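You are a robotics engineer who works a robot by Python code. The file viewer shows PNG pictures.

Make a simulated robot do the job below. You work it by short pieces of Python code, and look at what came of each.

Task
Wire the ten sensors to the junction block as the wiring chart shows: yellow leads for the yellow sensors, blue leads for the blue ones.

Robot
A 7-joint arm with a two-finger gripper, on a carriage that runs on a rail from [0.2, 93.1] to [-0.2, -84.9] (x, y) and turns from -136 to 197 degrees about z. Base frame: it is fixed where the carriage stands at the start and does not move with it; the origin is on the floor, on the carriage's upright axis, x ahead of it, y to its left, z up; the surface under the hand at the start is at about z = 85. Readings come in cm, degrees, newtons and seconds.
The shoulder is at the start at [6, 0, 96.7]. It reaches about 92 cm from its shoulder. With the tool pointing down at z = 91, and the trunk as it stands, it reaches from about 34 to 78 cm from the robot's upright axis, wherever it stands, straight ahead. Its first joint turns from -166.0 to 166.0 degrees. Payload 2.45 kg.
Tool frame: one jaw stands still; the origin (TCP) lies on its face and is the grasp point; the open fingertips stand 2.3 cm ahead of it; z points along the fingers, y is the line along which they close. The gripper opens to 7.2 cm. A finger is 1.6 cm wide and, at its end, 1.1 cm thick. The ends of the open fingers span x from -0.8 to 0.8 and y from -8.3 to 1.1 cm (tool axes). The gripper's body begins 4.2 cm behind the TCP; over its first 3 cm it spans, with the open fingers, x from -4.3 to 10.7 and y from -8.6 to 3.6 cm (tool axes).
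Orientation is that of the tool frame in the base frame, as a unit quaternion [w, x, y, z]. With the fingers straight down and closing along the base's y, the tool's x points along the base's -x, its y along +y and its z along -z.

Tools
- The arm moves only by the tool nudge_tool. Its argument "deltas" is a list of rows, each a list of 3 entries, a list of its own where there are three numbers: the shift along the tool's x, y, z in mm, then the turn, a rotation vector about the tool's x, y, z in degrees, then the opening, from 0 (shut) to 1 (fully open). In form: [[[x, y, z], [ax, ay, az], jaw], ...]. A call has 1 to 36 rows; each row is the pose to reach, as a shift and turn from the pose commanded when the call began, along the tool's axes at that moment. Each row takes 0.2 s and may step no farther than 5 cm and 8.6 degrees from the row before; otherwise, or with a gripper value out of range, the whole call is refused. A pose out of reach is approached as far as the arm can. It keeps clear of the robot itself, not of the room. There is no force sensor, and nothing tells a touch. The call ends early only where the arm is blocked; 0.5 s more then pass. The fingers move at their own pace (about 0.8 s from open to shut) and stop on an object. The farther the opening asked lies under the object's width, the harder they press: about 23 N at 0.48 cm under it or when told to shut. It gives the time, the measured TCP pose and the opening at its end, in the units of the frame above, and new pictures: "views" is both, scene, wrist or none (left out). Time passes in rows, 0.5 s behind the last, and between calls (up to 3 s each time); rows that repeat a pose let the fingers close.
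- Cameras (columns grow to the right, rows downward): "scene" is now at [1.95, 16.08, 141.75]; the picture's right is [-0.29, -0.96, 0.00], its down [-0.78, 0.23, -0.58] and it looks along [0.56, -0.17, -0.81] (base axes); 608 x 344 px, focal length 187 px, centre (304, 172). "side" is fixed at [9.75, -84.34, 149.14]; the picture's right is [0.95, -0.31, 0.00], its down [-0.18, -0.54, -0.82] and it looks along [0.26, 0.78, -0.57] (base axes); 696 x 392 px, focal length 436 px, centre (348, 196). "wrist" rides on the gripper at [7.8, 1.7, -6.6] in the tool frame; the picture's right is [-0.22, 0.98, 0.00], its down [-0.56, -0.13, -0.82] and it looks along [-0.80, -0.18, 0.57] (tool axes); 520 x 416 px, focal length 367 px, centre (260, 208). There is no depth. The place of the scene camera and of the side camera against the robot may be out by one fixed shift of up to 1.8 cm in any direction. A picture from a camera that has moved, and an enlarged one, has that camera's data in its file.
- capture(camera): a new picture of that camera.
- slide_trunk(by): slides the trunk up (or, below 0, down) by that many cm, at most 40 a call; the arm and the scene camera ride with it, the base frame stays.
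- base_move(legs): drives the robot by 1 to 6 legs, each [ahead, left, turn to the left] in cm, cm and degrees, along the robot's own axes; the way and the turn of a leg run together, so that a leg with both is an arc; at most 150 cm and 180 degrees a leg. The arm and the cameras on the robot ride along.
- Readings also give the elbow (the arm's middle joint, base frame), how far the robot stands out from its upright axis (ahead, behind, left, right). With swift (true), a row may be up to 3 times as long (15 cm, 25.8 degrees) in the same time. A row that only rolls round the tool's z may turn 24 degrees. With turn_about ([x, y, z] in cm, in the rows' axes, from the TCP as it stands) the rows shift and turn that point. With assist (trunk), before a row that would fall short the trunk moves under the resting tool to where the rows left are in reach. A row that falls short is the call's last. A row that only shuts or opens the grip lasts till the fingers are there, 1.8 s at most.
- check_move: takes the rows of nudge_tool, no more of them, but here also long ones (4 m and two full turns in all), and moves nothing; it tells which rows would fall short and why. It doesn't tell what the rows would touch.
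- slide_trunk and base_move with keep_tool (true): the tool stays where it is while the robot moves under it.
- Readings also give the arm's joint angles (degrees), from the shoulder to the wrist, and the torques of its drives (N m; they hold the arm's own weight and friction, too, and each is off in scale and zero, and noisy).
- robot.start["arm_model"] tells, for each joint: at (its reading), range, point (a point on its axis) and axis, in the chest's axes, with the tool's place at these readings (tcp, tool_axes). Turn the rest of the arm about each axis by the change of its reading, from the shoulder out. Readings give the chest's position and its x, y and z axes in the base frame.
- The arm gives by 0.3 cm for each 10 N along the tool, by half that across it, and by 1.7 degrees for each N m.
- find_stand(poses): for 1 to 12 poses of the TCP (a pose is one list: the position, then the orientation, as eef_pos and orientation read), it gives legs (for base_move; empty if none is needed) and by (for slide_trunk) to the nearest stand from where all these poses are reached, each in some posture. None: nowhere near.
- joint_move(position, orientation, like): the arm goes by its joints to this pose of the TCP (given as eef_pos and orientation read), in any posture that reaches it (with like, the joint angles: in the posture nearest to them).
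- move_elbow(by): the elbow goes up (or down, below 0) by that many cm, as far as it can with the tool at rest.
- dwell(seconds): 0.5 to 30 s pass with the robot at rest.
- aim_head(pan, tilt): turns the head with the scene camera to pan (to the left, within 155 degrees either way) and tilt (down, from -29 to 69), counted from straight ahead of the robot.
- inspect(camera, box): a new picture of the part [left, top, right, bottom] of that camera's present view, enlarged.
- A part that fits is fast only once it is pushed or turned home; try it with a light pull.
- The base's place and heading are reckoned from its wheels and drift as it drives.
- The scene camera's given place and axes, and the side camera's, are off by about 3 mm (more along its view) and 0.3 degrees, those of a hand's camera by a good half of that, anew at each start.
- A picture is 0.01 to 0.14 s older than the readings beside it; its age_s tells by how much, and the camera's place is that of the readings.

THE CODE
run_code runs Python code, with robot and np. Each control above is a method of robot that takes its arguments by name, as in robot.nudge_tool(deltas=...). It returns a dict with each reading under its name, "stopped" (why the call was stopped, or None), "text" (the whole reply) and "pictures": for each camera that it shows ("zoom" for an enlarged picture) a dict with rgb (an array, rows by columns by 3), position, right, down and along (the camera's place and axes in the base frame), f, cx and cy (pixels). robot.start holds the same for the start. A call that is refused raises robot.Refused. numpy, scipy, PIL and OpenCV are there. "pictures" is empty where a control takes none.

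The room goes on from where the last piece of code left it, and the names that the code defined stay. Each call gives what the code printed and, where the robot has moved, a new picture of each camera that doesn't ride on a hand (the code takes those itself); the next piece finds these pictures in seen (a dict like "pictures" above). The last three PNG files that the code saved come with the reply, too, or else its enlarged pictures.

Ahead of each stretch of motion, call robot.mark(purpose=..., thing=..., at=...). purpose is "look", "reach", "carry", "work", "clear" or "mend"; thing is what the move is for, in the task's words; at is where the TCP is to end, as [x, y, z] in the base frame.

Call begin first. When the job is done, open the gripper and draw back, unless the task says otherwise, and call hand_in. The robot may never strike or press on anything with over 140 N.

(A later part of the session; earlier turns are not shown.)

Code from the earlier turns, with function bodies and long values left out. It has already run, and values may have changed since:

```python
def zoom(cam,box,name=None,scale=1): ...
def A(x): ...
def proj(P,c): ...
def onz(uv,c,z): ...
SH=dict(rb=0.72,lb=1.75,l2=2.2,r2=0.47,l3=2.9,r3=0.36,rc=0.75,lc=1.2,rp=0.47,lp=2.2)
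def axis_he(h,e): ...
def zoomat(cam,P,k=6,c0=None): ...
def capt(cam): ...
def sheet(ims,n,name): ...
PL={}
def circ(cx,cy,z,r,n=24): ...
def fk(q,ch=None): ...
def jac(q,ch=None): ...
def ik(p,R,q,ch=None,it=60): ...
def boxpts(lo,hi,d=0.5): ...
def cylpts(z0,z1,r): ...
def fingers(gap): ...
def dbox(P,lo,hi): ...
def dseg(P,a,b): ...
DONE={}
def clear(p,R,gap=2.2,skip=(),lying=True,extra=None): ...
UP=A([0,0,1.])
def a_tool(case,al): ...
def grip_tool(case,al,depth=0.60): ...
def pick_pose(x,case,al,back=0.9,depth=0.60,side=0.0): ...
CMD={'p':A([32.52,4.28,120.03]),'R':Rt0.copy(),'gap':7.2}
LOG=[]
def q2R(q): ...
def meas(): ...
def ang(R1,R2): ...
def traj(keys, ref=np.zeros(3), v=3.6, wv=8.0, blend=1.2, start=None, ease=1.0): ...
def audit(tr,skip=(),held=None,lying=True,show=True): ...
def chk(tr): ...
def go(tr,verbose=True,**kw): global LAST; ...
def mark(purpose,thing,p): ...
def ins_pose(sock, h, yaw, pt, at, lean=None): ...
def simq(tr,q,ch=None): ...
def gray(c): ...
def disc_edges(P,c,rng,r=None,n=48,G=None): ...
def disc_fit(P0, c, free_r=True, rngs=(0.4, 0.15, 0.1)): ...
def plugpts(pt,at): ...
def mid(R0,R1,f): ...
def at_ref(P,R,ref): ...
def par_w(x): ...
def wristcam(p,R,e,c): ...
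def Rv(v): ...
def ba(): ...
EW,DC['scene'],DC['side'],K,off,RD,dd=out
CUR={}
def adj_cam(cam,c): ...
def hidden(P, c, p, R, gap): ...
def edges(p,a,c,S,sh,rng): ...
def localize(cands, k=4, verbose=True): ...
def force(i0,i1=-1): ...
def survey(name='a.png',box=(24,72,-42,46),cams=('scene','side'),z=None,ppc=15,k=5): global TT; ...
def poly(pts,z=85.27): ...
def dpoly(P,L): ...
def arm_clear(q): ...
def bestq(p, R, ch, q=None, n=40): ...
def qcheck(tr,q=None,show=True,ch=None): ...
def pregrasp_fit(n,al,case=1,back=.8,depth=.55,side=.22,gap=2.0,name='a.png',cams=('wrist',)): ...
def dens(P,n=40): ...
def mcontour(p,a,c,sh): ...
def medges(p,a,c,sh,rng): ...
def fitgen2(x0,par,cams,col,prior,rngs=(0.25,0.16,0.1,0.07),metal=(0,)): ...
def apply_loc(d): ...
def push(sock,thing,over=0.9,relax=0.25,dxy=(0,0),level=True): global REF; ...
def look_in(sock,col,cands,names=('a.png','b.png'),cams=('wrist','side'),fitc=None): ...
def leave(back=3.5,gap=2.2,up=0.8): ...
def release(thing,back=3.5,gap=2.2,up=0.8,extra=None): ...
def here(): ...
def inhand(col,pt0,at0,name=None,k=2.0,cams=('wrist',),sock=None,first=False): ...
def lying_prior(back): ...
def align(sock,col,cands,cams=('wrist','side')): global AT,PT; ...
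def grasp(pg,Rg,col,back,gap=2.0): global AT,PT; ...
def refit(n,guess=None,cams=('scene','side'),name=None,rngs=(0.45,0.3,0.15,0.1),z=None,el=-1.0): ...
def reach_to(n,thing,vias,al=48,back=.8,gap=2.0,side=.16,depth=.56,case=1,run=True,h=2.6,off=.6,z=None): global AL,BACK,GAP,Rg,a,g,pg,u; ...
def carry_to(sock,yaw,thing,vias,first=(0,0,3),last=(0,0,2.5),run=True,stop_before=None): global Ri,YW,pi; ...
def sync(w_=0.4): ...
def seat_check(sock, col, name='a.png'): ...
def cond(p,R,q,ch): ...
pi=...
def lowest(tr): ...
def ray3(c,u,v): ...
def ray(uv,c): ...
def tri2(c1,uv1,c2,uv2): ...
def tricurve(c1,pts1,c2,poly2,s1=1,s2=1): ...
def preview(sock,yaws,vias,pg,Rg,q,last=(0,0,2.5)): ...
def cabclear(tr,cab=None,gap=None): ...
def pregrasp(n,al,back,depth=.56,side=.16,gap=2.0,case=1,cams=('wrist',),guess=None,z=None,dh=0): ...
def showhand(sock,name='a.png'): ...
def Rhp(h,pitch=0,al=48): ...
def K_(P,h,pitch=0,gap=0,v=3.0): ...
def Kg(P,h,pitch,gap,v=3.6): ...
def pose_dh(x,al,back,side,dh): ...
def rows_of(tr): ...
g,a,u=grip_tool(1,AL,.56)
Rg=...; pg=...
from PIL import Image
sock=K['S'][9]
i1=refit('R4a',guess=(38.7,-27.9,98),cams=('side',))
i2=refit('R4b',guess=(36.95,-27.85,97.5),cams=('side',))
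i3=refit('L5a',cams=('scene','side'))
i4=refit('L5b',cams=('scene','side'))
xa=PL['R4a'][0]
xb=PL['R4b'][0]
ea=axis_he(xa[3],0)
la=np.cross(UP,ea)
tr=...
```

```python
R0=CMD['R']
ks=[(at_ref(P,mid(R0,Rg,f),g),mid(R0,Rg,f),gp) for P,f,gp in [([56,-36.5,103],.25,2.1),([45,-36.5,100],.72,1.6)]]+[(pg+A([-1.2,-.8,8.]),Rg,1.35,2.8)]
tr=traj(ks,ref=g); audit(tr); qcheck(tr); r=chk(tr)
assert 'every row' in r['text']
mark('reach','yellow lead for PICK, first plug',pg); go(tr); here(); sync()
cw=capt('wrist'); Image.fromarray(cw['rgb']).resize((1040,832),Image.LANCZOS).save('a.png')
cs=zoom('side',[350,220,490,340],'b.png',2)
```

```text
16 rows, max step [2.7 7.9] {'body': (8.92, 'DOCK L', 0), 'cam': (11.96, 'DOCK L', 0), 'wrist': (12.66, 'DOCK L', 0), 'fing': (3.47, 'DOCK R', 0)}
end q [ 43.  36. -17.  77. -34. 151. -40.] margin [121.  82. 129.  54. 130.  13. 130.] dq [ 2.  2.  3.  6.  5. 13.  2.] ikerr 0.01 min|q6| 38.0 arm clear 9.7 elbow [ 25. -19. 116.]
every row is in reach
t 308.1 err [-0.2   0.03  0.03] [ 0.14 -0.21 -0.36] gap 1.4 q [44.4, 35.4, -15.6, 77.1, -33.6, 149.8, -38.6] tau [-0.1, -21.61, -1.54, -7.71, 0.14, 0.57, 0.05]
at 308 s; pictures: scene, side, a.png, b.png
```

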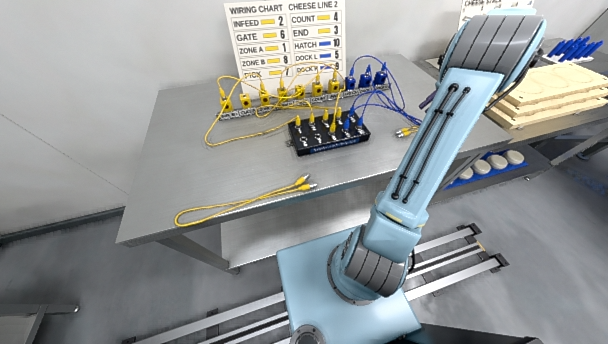

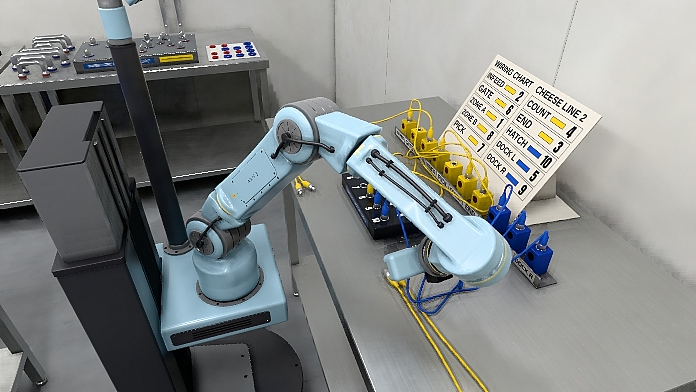

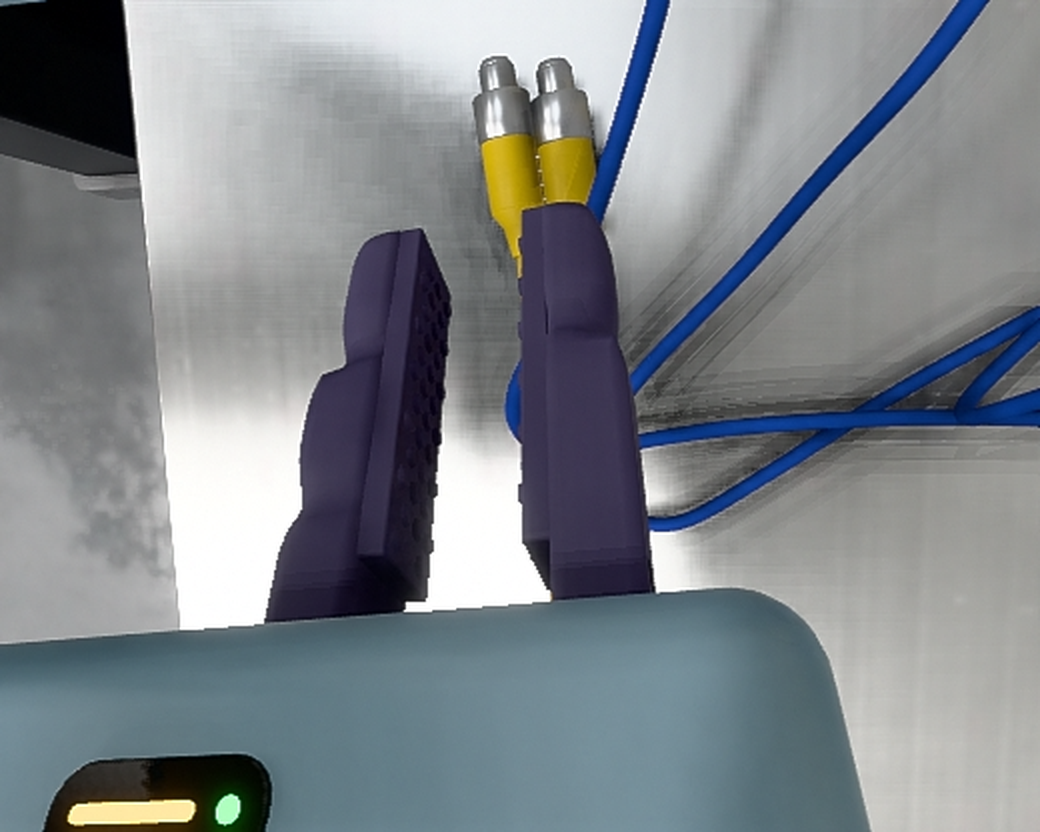

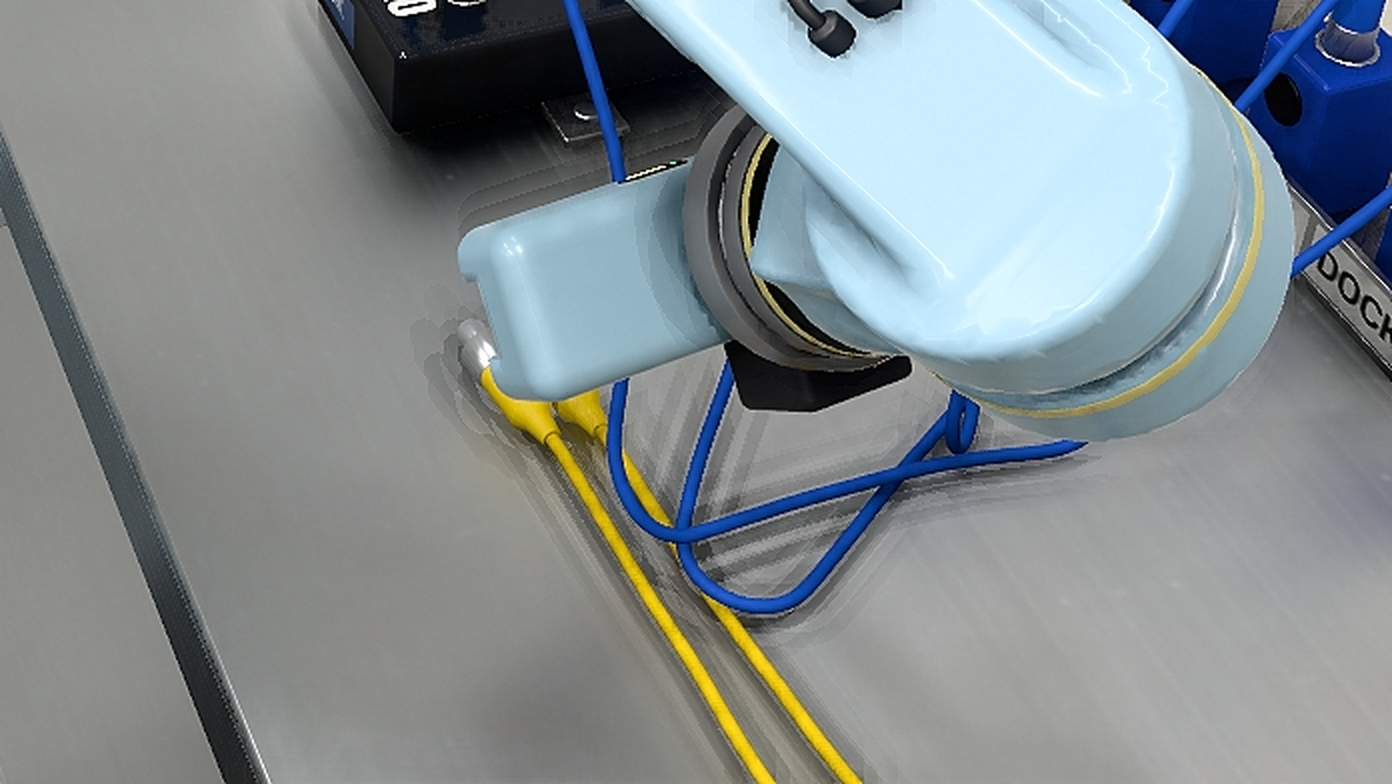

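```python
cw=capt('wrist')
cz=zoomat('scene',A([41,-28,88]),6)
print(cz['rgb'].shape)
Image.fromarray(cz['rgb']).resize((cz['rgb'].shape[1]*2,cz['rgb'].shape[0]*2)).save('a.png')
# wrist rays of the strand at several heights
im=Image.fromarray(cz['rgb']).resize((cz['rgb'].shape[1]*2,cz['rgb'].shape[0]*2))
from PIL import ImageDraw
d=ImageDraw.Draw(im)
for uv in [(657,0),(630,105),(598,210),(520,375),(513,415)]:
    for z in (86,87,88,89,90,91,92):
        P=onz(A(uv)/2,cw,z); q_=proj(P[None],cz)[0]*2; d.ellipse([q_[0]-2,q_[1]-2,q_[0]+2,q_[1]+2],fill=(255,0,0)); d.text((q_[0]+3,q_[1]),str(z),fill=(255,0,0))
    print(uv,[onz(A(uv)/2,cw,z).round(1).tolist() for z in (86,88,90)])
im.save('a.png')
i1=refit('R4a',cams=('wrist','scene')); i2=refit('R4b',cams=('wrist','scene')); sheet(i1+i2,4,'b.png')
```

```text
(344, 608, 3)
(657, 0) [[40.9, -24.8, 86.0], [40.8, -25.6, 88.0], [40.8, -26.4, 90.0]]
(630, 105) [[40.2, -27.2, 86.0], [40.2, -27.8, 88.0], [40.2, -28.3, 90.0]]
(598, 210) [[39.4, -29.8, 86.0], [39.5, -30.1, 88.0], [39.6, -30.4, 90.0]]
(520, 375) [[37.2, -34.1, 86.0], [37.5, -33.9, 88.0], [37.8, -33.8, 90.0]]
(513, 415) [[36.9, -35.1, 86.0], [37.3, -34.9, 88.0], [37.6, -34.6, 90.0]]
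R4a [ 38.502 -28.071  85.77   96.157  -1.   ] [28, 30, 40] 0.63 moved [-0.083 -0.113 -0.665]
R4b [ 36.995 -27.899  85.77   96.71   -1.   ] [34, 27, 43] 0.36 moved [ 0.035 -0.083 -1.118]
at 308 s; pictures: a.png, b.png
```

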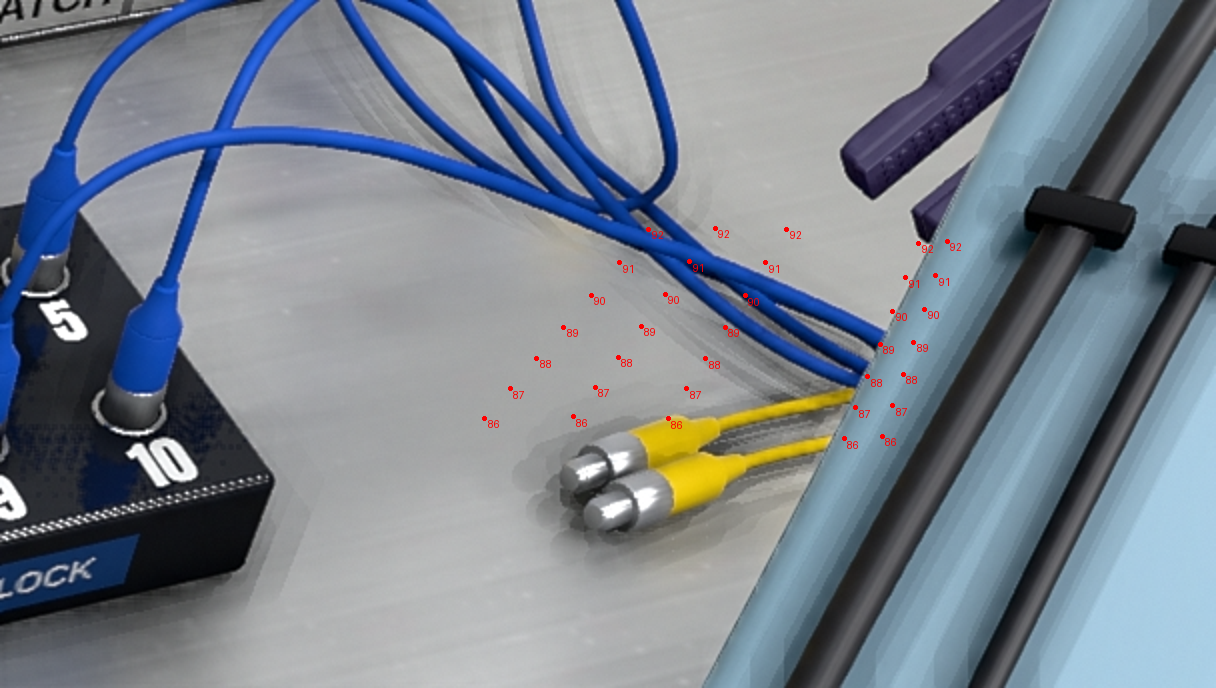

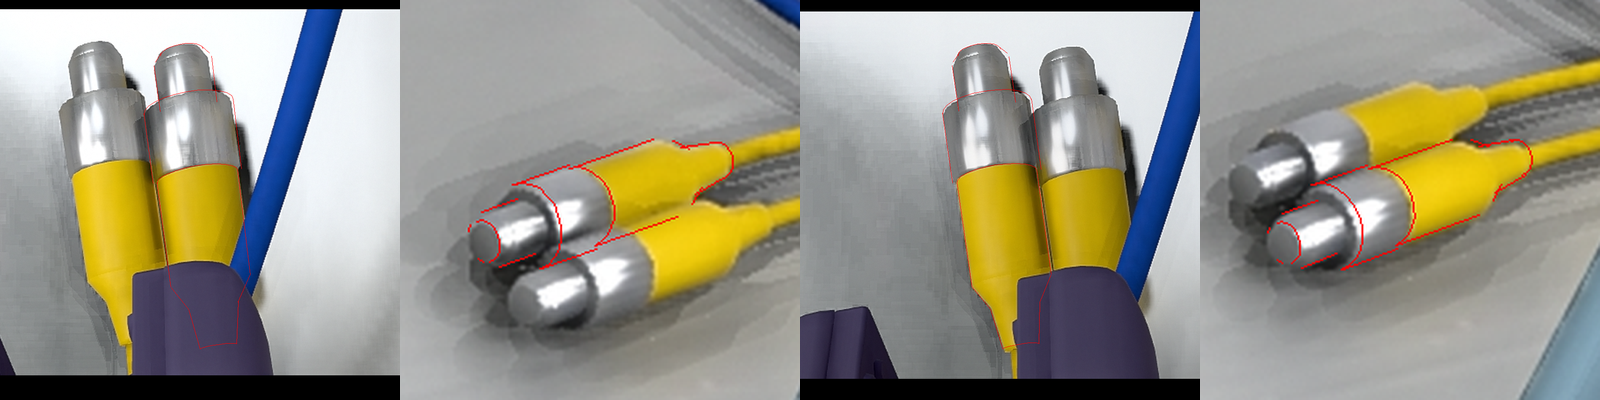

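```python
xa=PL['R4a'][0].copy()
pd,Rg=pick_pose(xa,1,48,back=3.7,depth=.56,side=.38); yy=Rg[:,1]; print(yy,pd,CMD['p'])
tr=traj([(pd-yy*3.0+UP*5.2,Rg,1.35,2.2),(pd-yy*3.0+UP*2.6,Rg,1.35,1.8),(pd+UP*1.7,Rg,1.35,1.2)],blend=.7)
audit(tr); qcheck(tr); r=chk(tr)
mark('reach','yellow lead for PICK, first plug',pd); go(tr); here(); print(CUR['p']-CMD['p']); sync()
cw=capt('wrist'); Image.fromarray(cw['rgb']).resize((1040,832),Image.LANCZOS).save('a.png')
i1=refit('R4a',cams=('wrist',)); i2=refit('R4b',cams=('wrist',))
cz=zoomat('scene',A([40,-30,87]),6); Image.fromarray(cz['rgb']).resize((1216,688),Image.LANCZOS).save('b.png')
```

```text
[0.994 0.107 0.   ] [ 40.094 -32.756  87.329] [ 38.843 -33.124  95.343]
7 rows, max step [2.1 0.4] {'body': (3.91, 'table', 6), 'cam': (12.58, 'table', 6), 'wrist': (6.92, 'table', 6), 'fing': (1.44, 'R4a', 6)}
end q [ 39.  40. -22.  82. -20. 137. -34.] margin [120.  78. 125.  63. 132.  16. 134.] dq [1. 1. 3. 4. 4. 5. 1.] ikerr 0.01 min|q6| 136.0 arm clear 9.1 elbow [ 28. -19. 113.]
every row is in reach
t 309.9 err [-0.04 -0.1  -0.11] [ 0.06 -0.31 -0.08] gap 1.4 q [39.8, 40.1, -21.3, 81.4, -20.5, 136.4, -33.4] tau [-0.1, -22.56, -2.61, -6.92, 0.14, 0.53, 0.1]
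[ 0.025 -0.105 -0.079]
R4a [ 38.727 -28.112  85.77   95.062  -1.   ] [34, 19] 0.5 moved [ 0.225 -0.041 -1.095]
R4b [ 37.197 -27.941  85.77   96.865  -1.   ] [37, 21] 0.44 moved [ 0.202 -0.042  0.155]
at 310 s; pictures: scene, side, a.png, b.png
```

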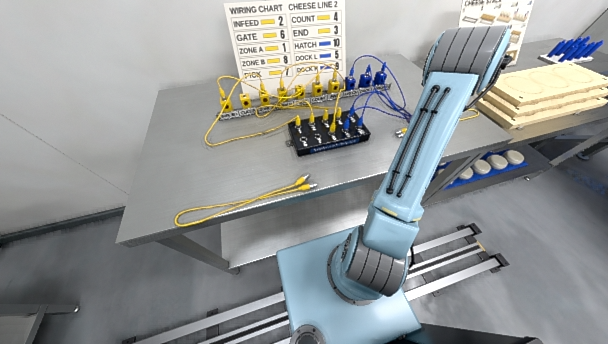

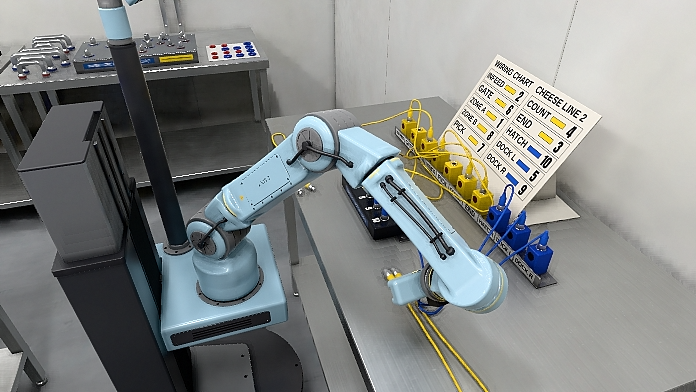

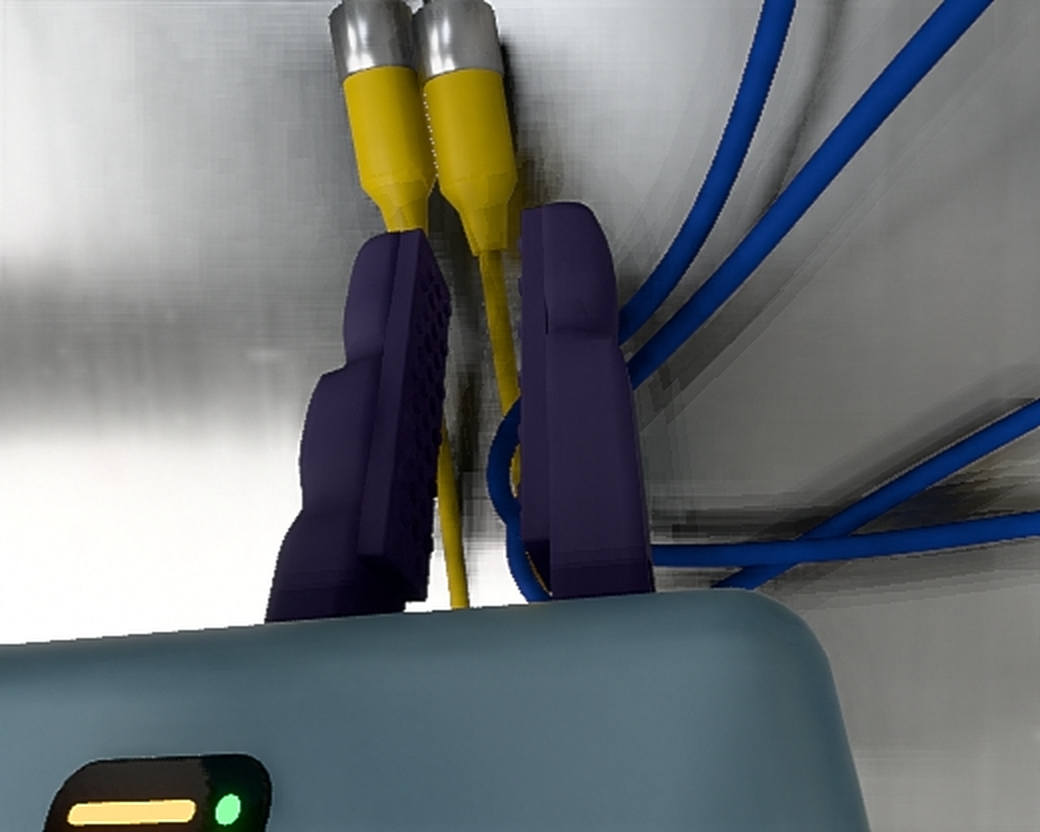

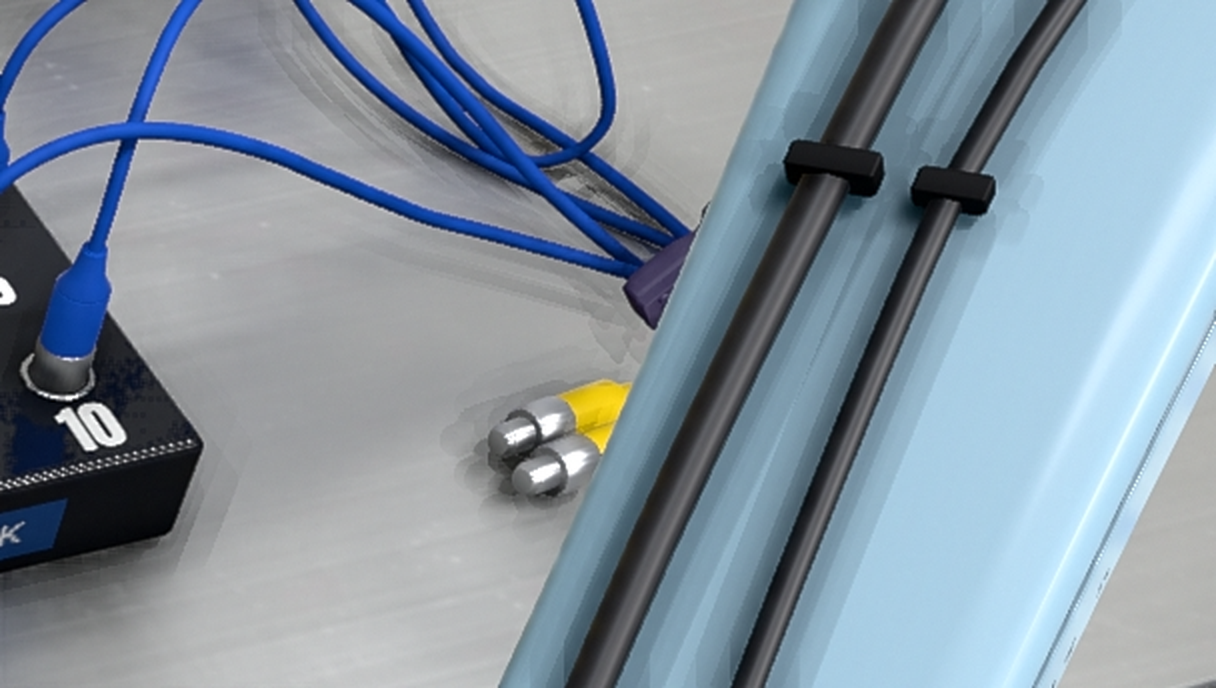

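```python
xa=PL['R4a'][0].copy(); xb=PL['R4b'][0].copy(); R_=CMD['R']; p_=CUR['p']; fw=axis_he(96.157,0); yy=R_[:,1]
tipc=p_+R_@A([-.8,0,2.3]); print('lowest edge',tipc)
for nm,uv,z in [('a neck',(488,250),85.77),('a cab',(499,330),85.62),('a cab',(508,400),85.45),('b neck',(404,228),85.77),('b cab',(446,450),85.3),('b cab',(459,600),85.22)]:
    P=onz(A(uv)/2,cw,z); print(nm,'fwd',round((P-tipc)@fw,2),'tool y',round((P-p_)@yy,2))
for nm,x in (('a',xa),('b',xb)):
    for s in (0,-2.95,-3.65):
        P=x[:3]+axis_he(x[3],0)*s; print(nm,s,'fwd',round((P-tipc)@fw,2),'tool y',round((P-p_)@yy,2))
```

```text
lowest edge [ 39.993 -31.694  86.816]
a neck fwd 0.75 tool y -0.9
a cab fwd -0.72 tool y -0.95
a cab fwd -2.07 tool y -1.01
b neck fwd 1.4 tool y -2.42
b cab fwd -2.91 tool y -2.43
b cab fwd -6.05 tool y -2.68
a 0 fwd 3.7 tool y -0.87
a -2.95 fwd 0.75 tool y -0.93
a -3.65 fwd 0.05 tool y -0.94
b 0 fwd 4.03 tool y -2.38
b -2.95 fwd 1.08 tool y -2.34
b -3.65 fwd 0.38 tool y -2.33
at 310 s; pictures: none, as the robot has not moved
```

```python
pd=CMD['p']+yy*.22+UP*(85.30-tipc[2])+(CMD['p']-CUR['p'])*0; print(pd, pd-CMD['p'])
tr=traj([(pd+UP*.9,Rg,1.35,.7),(pd,Rg,1.35,.5)],blend=.4)+[(pd,Rg,1.9),(pd,Rg,2.5),(pd,Rg,3.1)]
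mark('reach','yellow lead for PICK, first plug',pd); REF=len(LOG)-1; go(tr); here(); print(CUR['p']-CMD['p'],force(REF)[0]); sync()
cw=capt('wrist'); Image.fromarray(cw['rgb']).resize((1040,832),Image.LANCZOS).save('a.png')
```

```text
[ 40.323 -32.774  87.481] [ 0.219  0.024 -1.516]
t 311.7 err [-0.01 -0.08 -0.  ] [ 0.17 -0.18  0.24] gap 3.17 q [38.4, 41.7, -23.5, 81.9, -18.3, 135.0, -34.1] tau [-0.25, -23.13, -2.92, -6.71, 0.12, 0.49, 0.1]
[ 0.052 -0.066 -0.012] [ 0.456 -0.107 -0.379]
at 312 s; pictures: scene, side, a.png
```

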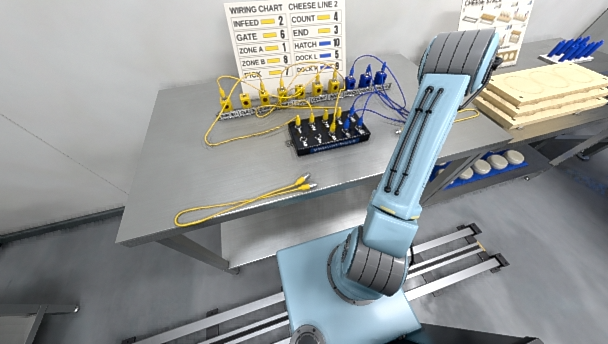

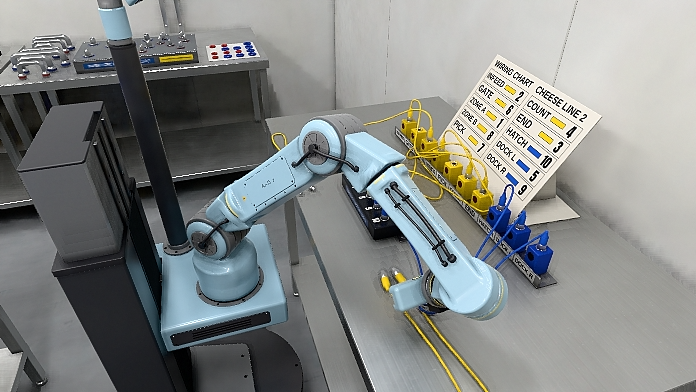

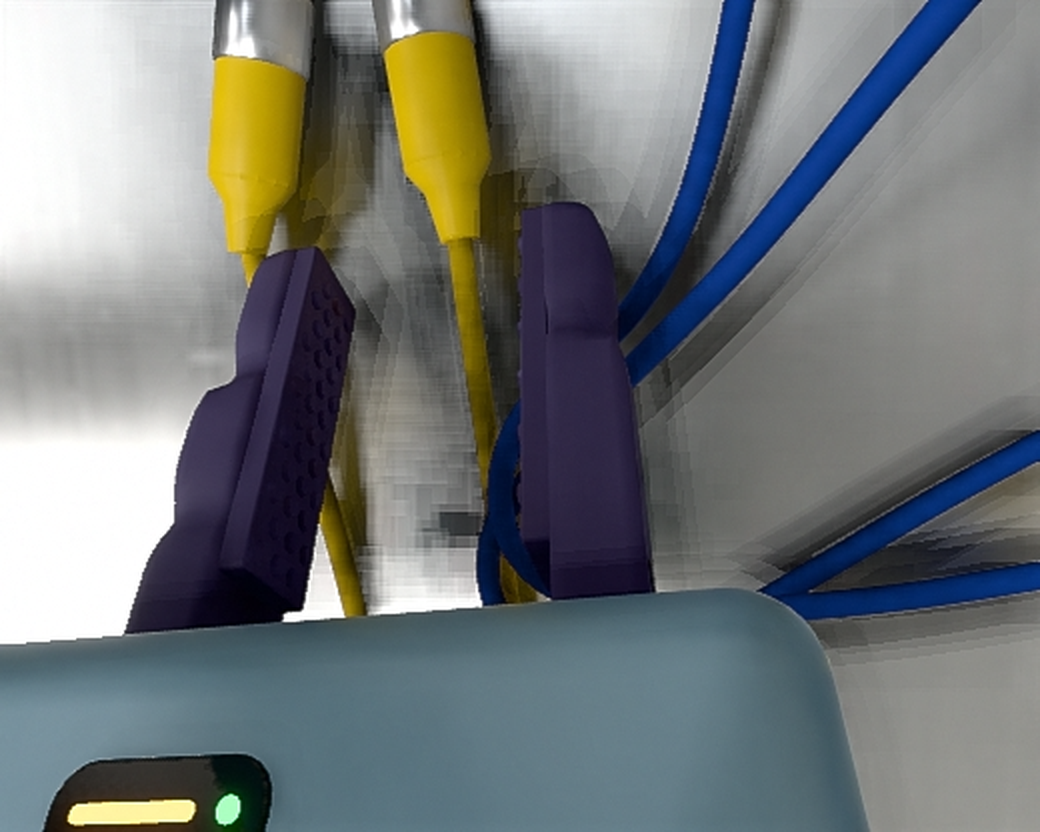

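```python
P1=onz(A((260,57))/2,cw,86.45); P2=onz(A((246,252))/2,cw,85.8); hb=np.degrees(np.arctan2(*(P1-P2)[[1,0]])); print(P1,P2,hb)
i2=refit('R4b',guess=(P1[0],P1[1],hb),cams=('wrist',)); i1=refit('R4a',cams=('wrist',))
sheet(i1+i2,2,'a.png')
xa=PL['R4a'][0].copy(); xb=PL['R4b'][0].copy(); R_=CMD['R']; p_=CUR['p']; tipc=p_+R_@A([-.8,0,2.3])
for nm,x in (('a',xa),('b',xb)):
    for s in (1.19,0,-1.8,-2.95):
        P=x[:3]+axis_he(x[3],0)*s; print(nm,s,'fwd',round((P-tipc)@fw,2),'tool y',round((P-p_)@yy,2))
```

```text
[ 36.175 -28.086  86.45 ] [ 35.309 -30.989  85.8  ] 73.38932809220901
R4b [ 35.826 -28.07   85.77   80.727  -1.   ] [44, 14] 0.37 moved [ -1.37   -0.129 -16.138]
R4a [ 38.726 -28.01   85.77   97.108  -1.   ] [47, 10] 0.64 moved [-0.001  0.102  2.047]
a 1.19 fwd 5.0 tool y -1.14
a 0 fwd 3.81 tool y -1.12
a -1.8 fwd 2.01 tool y -1.09
a -2.95 fwd 0.86 tool y -1.07
b 1.19 fwd 5.2 tool y -3.69
b 0 fwd 4.06 tool y -4.01
b -1.8 fwd 2.32 tool y -4.49
b -2.95 fwd 1.21 tool y -4.8
at 312 s; pictures: a.png
```

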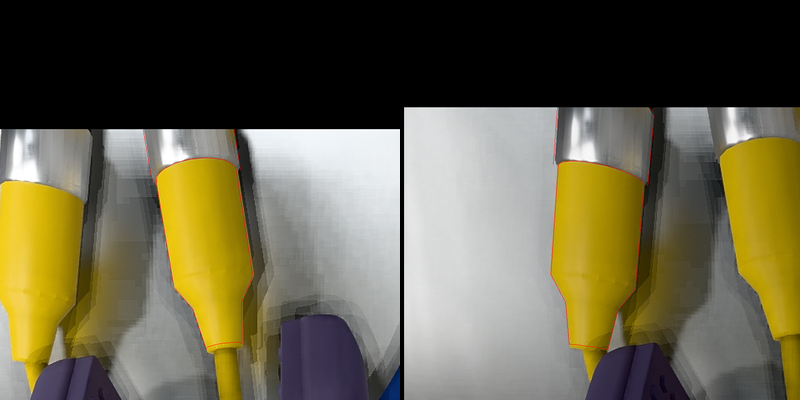

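```python
AL,BACK=48,.8; g,a,u=grip_tool(1,48,.56)
xx=xa.copy(); xx[3]=96.157
pg,Rg2=pick_pose(xx,1,48,back=.8,depth=.56,side=.26); print(ang(Rg2,Rg),pg-CUR['p'],pg-CMD['p'])
tr=[(CMD['p'],Rg,1.87)]+traj([(pg+UP*.08,Rg,1.87,.7)],start=(CMD['p'],Rg,1.87),blend=.6)
mark('reach','yellow lead for PICK, first plug',pg); REF=len(LOG)-1; go(tr); here(); print(CUR['p']-CMD['p'],force(REF)[0]); sync()
pg,Rg=pregrasp('R4a',48,.8,side=.2,gap=1.87)
```

```text
0.0004468351225622354 [-0.487  3.017 -0.141] [-0.456  2.977 -0.148]
t 313.7 err [-0.15 -0.05  0.12] [-0.01 -0.3   0.1 ] gap 1.84 q [34.6, 38.5, -25.7, 88.8, -14.1, 129.7, -31.4] tau [-0.23, -21.57, -3.11, -6.8, 0.06, 0.61, 0.12]
[-0.042  0.013  0.135] [-0.069 -0.456  0.723]
reading-cmd [-0.025  0.003  0.076]
R4a [ 38.629 -28.031  85.77   97.167  -1.   ] [36, 40] 0.38 moved [-0.097 -0.022  0.058]
to go [-0.082 -0.017 -0.21 ] turn 1.0 {'body': (2.21, 'table'), 'cam': (10.88, 'table'), 'wrist': (5.22, 'table'), 'fing': (0.1, 'R4b')}
at 314 s; pictures: scene, side, a.png
```

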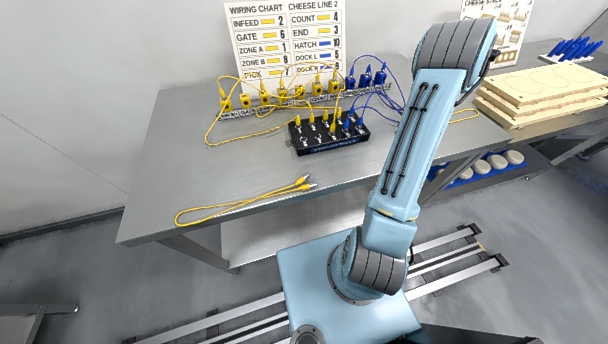

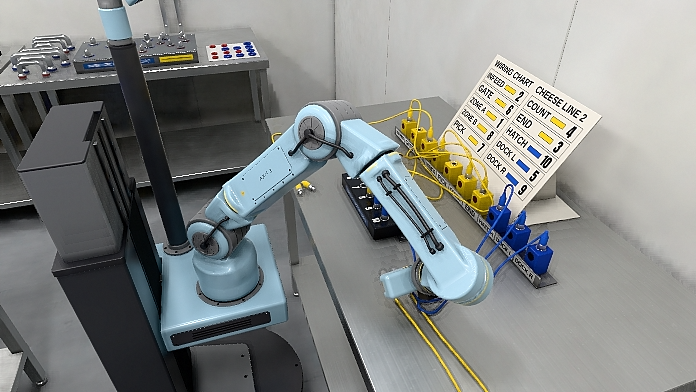

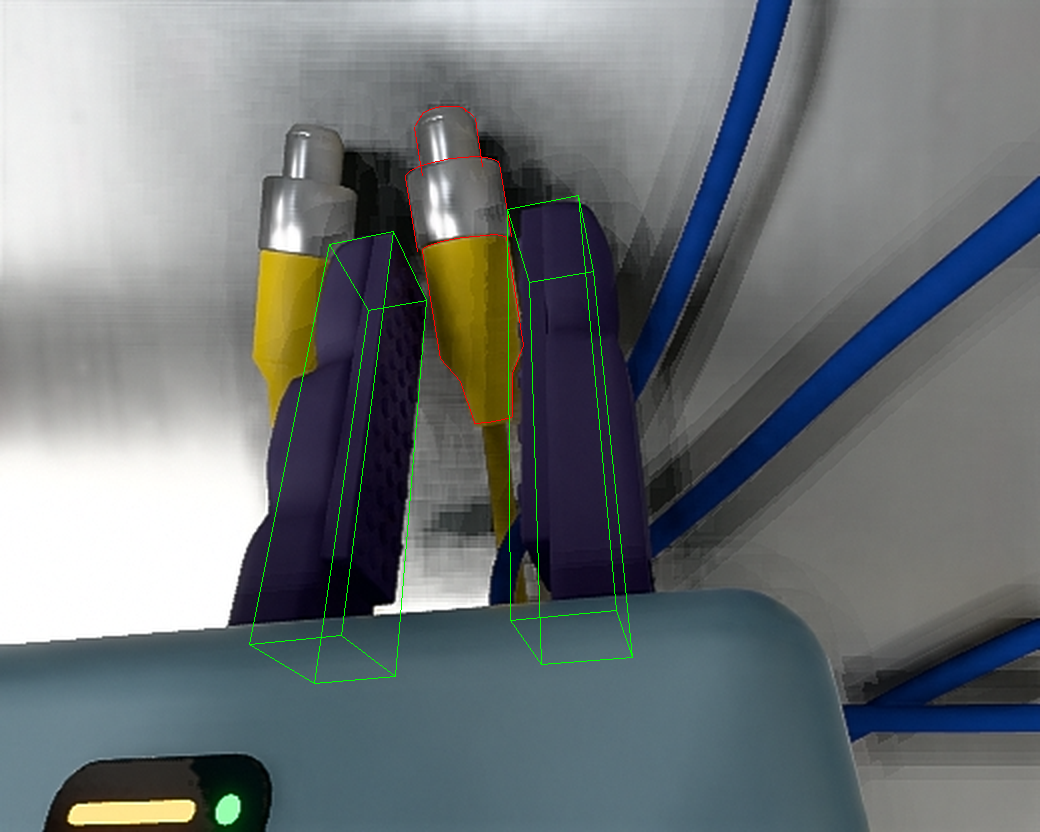

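```python
go([(pg,Rg,1.87),(pg,Rg,1.87),(pg,Rg,0)]); here(); print('reading-cmd',CUR['p']-CMD['p'])
PT,AT=inhand('y',*lying_prior(BACK),'a.png'); sync()
zoom('side',[350,240,490,380],'b.png',2)
zoom('scene',[380,90,500,170],'c.png',2)
```

```text
t 315.0 err [-0.05  0.01  0.01] [ 0.16 -0.14 -0.05] gap 1.37 q [34.6, 38.7, -25.4, 89.0, -14.5, 129.4, -31.9] tau [-0.33, -21.43, -2.95, -6.73, 0.11, 0.61, 0.07]
reading-cmd [-0.034  0.077 -0.038]
in hand [ 0.118 -0.684  2.428] axial,depth,lat [-0.045  0.015 -0.069] tilt [-0.703 -0.761] [25, 31] 0.39
at 315 s; pictures: scene, side, a.png, b.png, c.png
```

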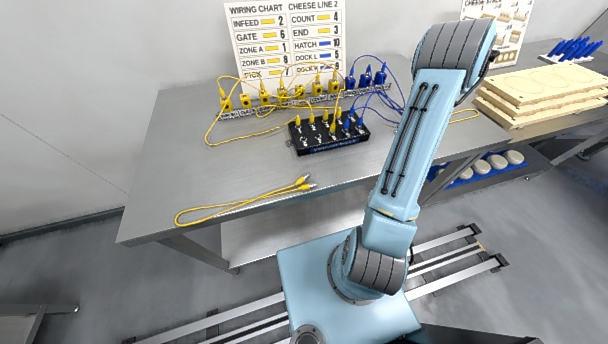

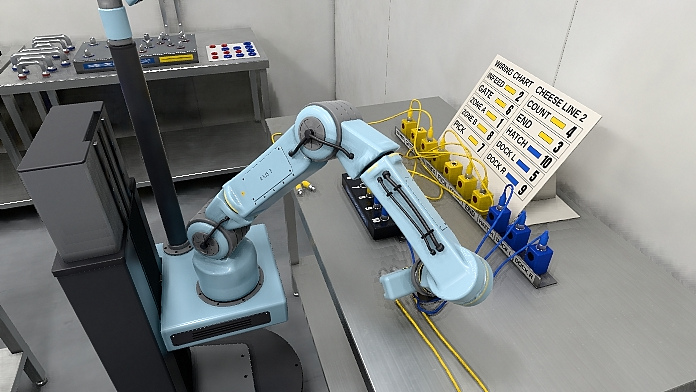

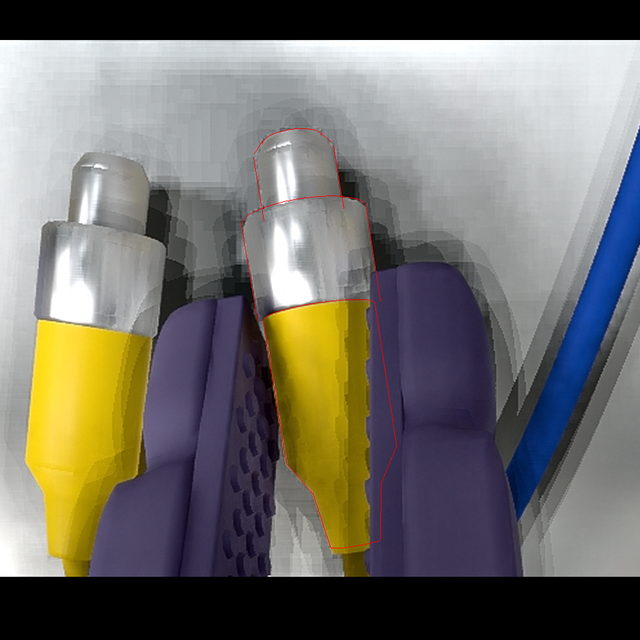

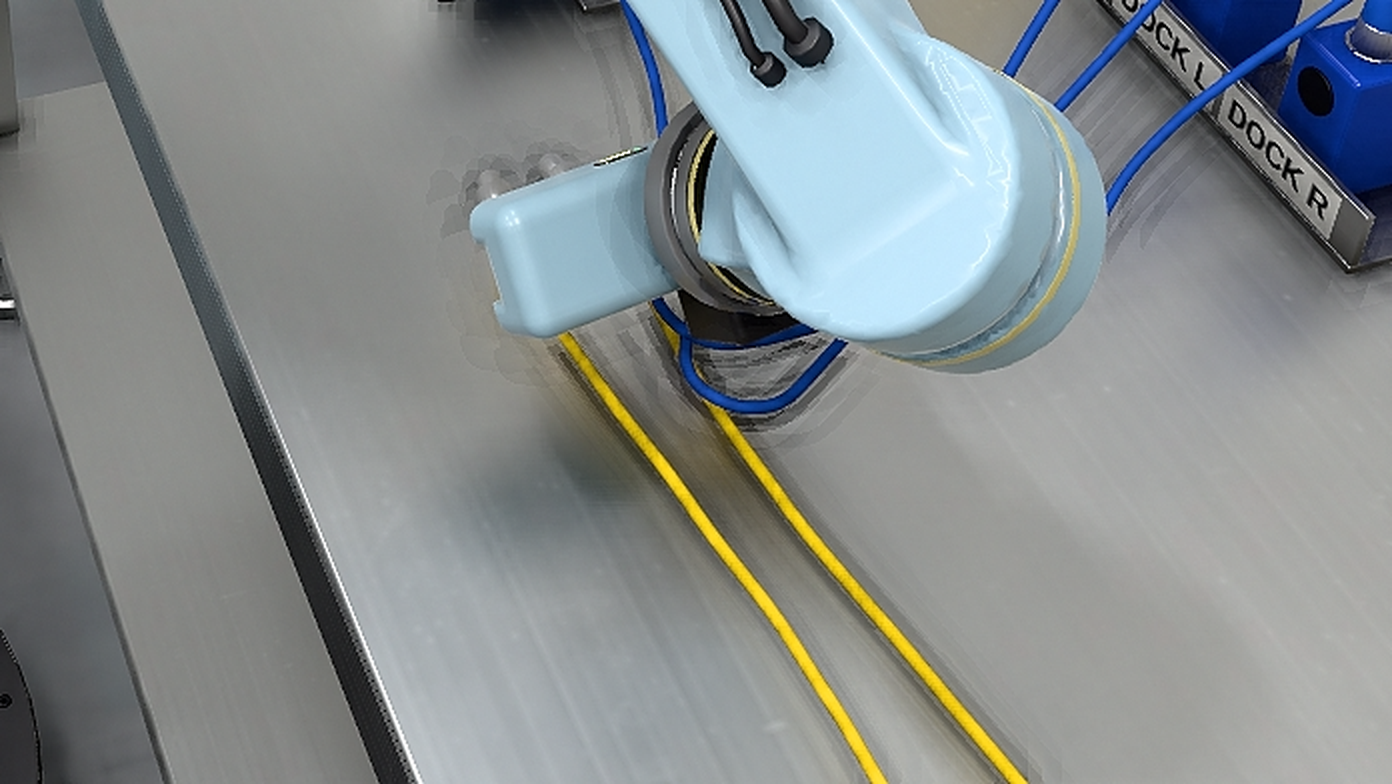

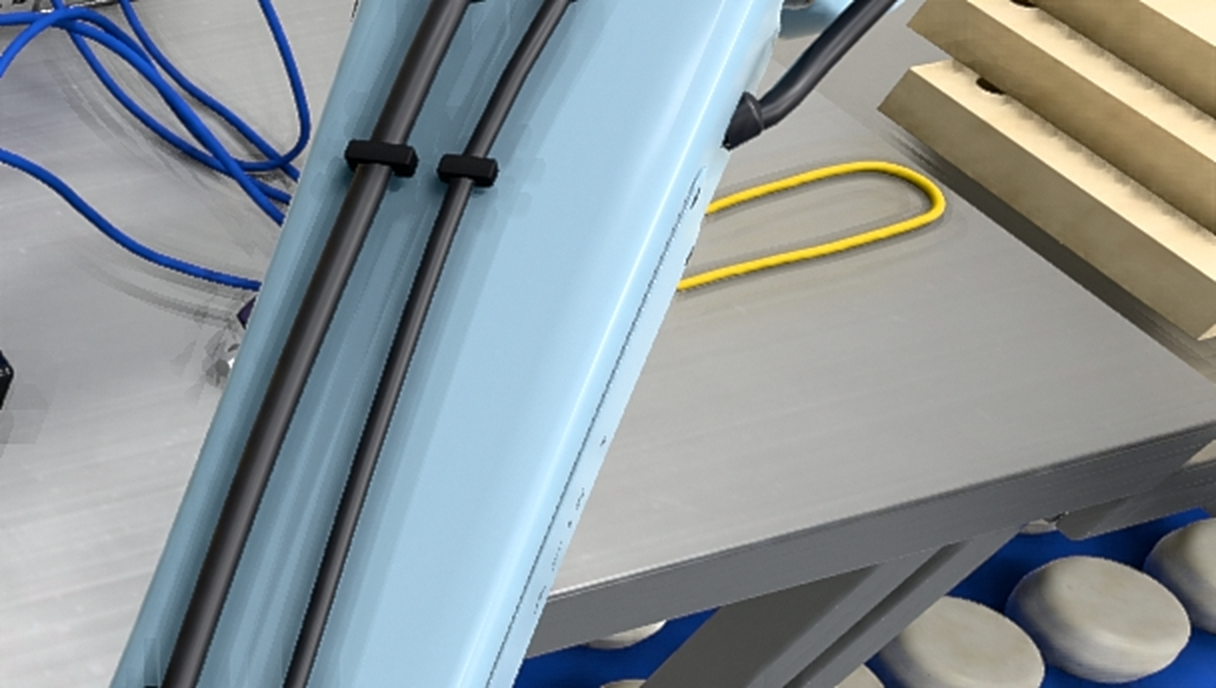

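```python
PL.pop('R4a'); sock=K['B'][6]; print(sock)
vias=[([34.6,-26.8,89.3],.02),([33.5,-22,96],.15),([35,-11,101],.55),([39.5,-2,99.5],.95)]
for yw in (15,25,35,45):
    tr,Q=carry_to(sock,yw,'x',vias,first=(-.3,.2,1.7),run=False)
```

```text
[41.614  0.539 88.658]
seated {'body': (3.07, '9'), 'cam': (4.93, 'table'), 'wrist': (7.54, '8'), 'fing': (0.77, 'block')}
22 rows, max step [3.5 7.8] {'body': (3.77, 'table', 0), 'cam': (6.78, 'table', 21), 'wrist': (6.79, 'table', 0), 'fing': (0.36, 'R4b', 0), 'plug': (0.8, 'block', 21)}
end q [-12. -13. -15. 142.  35.  16. -57.] margin [129.  65. 121.   5. 129.  34. 115.] dq [5. 6. 3. 4. 7. 9. 4.] ikerr 0.01 min|q6| 16.0 arm clear 9.1 elbow [  1.  -2. 125.]
every row is in reach
seated {'body': (1.95, '9'), 'cam': (4.93, 'table'), 'wrist': (6.99, '8'), 'fing': (0.77, 'block')}
23 rows, max step [3.4 7.7] {'body': (3.14, '9', 22), 'cam': (6.78, 'table', 22), 'wrist': (6.77, 'table', 0), 'fing': (0.36, 'R4b', 0), 'plug': (0.8, 'block', 22)}
end q [ -7. -11. -15. 141.  47.  27. -85.] margin [129.  67. 121.   6. 117.  34.  87.] dq [4. 6. 2. 4. 8. 8. 6.] ikerr 0.01 min|q6| 27.0 arm clear 9.1 elbow [  2.  -2. 125.]
every row is in reach
seated {'body': (0.83, '9'), 'cam': (4.93, 'table'), 'wrist': (6.47, '8'), 'fing': (0.41, '8')}
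23 rows, max step [3.5 7.9] {'body': (2.48, '9', 22), 'cam': (6.78, 'table', 22), 'wrist': (6.81, 'table', 0), 'fing': (0.36, 'R4b', 0), 'plug': (0.8, 'block', 22)}
end q [   1.   -9.  -13.  139.   47.   39. -102.] margin [129.  69. 121.   8. 117.  34.  70.] dq [3. 6. 1. 4. 8. 7. 6.] ikerr 0.0 min|q6| 39.0 arm clear 9.1 elbow [  4.  -1. 125.]
every row is in reach
seated {'body': (0.76, '9'), 'cam': (4.93, 'table'), 'wrist': (5.86, '9'), 'fing': (-0.08, '8')}
24 rows, max step [3.5 7.8] {'body': (2.5, '9', 23), 'cam': (6.7, 'block', 23), 'wrist': (6.78, 'table', 0), 'fing': (0.36, 'R4b', 0), 'plug': (0.8, 'block', 23)}
end q [   7.   -6.  -10.  136.   43.   50. -115.] margin [129.  72. 121.  11. 121.  34.  57.] dq [2. 5. 1. 4. 7. 6. 7.] ikerr 0.0 min|q6| 50.0 arm clear 9.1 elbow [  6.  -1. 125.]
every row is in reach
at 315 s; pictures: scene, side
```

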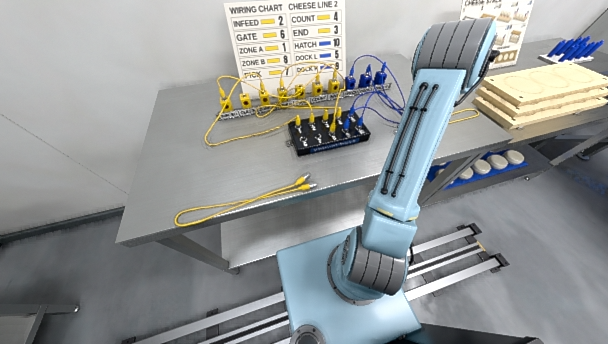

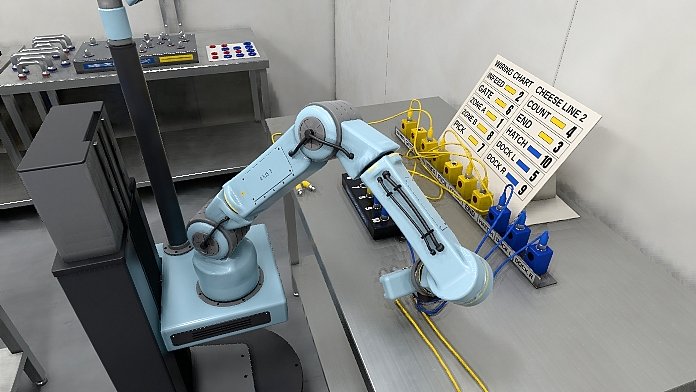

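```python
tr,Q=carry_to(sock,24,'x',vias,first=(-.2,.1,1.9),run=False)
for i,(p_,R_,g_) in enumerate(tr): print(i,(p_+R_@g).round(1),end='; ')
TR2=tr; N1=10
mark('carry','yellow lead for PICK, first plug',pi); go(TR2[:N1])
zoom('side',[300,180,520,392],'a.png',2)
zoom('scene',[300,80,500,190],'b.png',2)
```

```text
seated {'body': (2.08, '9'), 'cam': (4.93, 'table'), 'wrist': (7.04, '8'), 'fing': (0.77, 'block')}
23 rows, max step [3.4 7.7] {'body': (3.23, '9', 22), 'cam': (6.78, 'table', 22), 'wrist': (6.79, 'table', 0), 'fing': (0.49, 'R4b', 0), 'plug': (0.8, 'block', 22)}
end q [ -8. -11. -16. 141.  46.  26. -83.] margin [129.  67. 121.   6. 118.  33.  89.] dq [4. 6. 2. 4. 8. 8. 6.] ikerr 0.01 min|q6| 26.0 arm clear 9.1 elbow [  2.  -2. 125.]
every row is in reach
0 [ 38.9 -28.8  86. ]; 1 [ 38.3 -28.5  87.3]; 2 [ 36.2 -27.4  88.8]; 3 [ 34.5 -25.8  90.7]; 4 [ 33.9 -24.   93.3]; 5 [ 33.6 -22.1  95.5]; 6 [ 33.7 -20.4  96.7]; 7 [ 33.9 -18.7  97.5]; 8 [ 34.2 -17.1  98.2]; 9 [ 34.4 -15.5  99. ]; 10 [ 34.6 -13.8  99.7]; 11 [ 34.9 -12.2 100.4]; 12 [ 35.2 -10.6 100.8]; 13 [ 35.9  -9.3 100.7]; 14 [ 36.5  -7.9 100.5]; 15 [ 37.2  -6.6 100.3]; 16 [ 37.9  -5.2 100. ]; 17 [38.6 -3.9 99.8]; 18 [39.3 -2.5 99.4]; 19 [40.2 -1.2 98. ]; 20 [41.2 -0.  95.8]; 21 [41.6  0.5 93.9]; 22 [41.7  0.5 92.7]; 23 [41.7  0.5 92.5]; t 317.5 err [-0.15  0.13  0.  ] [-0.23 -0.14 -0.31] gap 1.37 q [22.0, 0.9, -19.0, 109.9, -9.9, 103.0, -37.2] tau [0.09, -9.39, -0.86, -8.5, 0.23, 0.35, -0.01]
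at 319 s; pictures: scene, side, a.png, b.png
```

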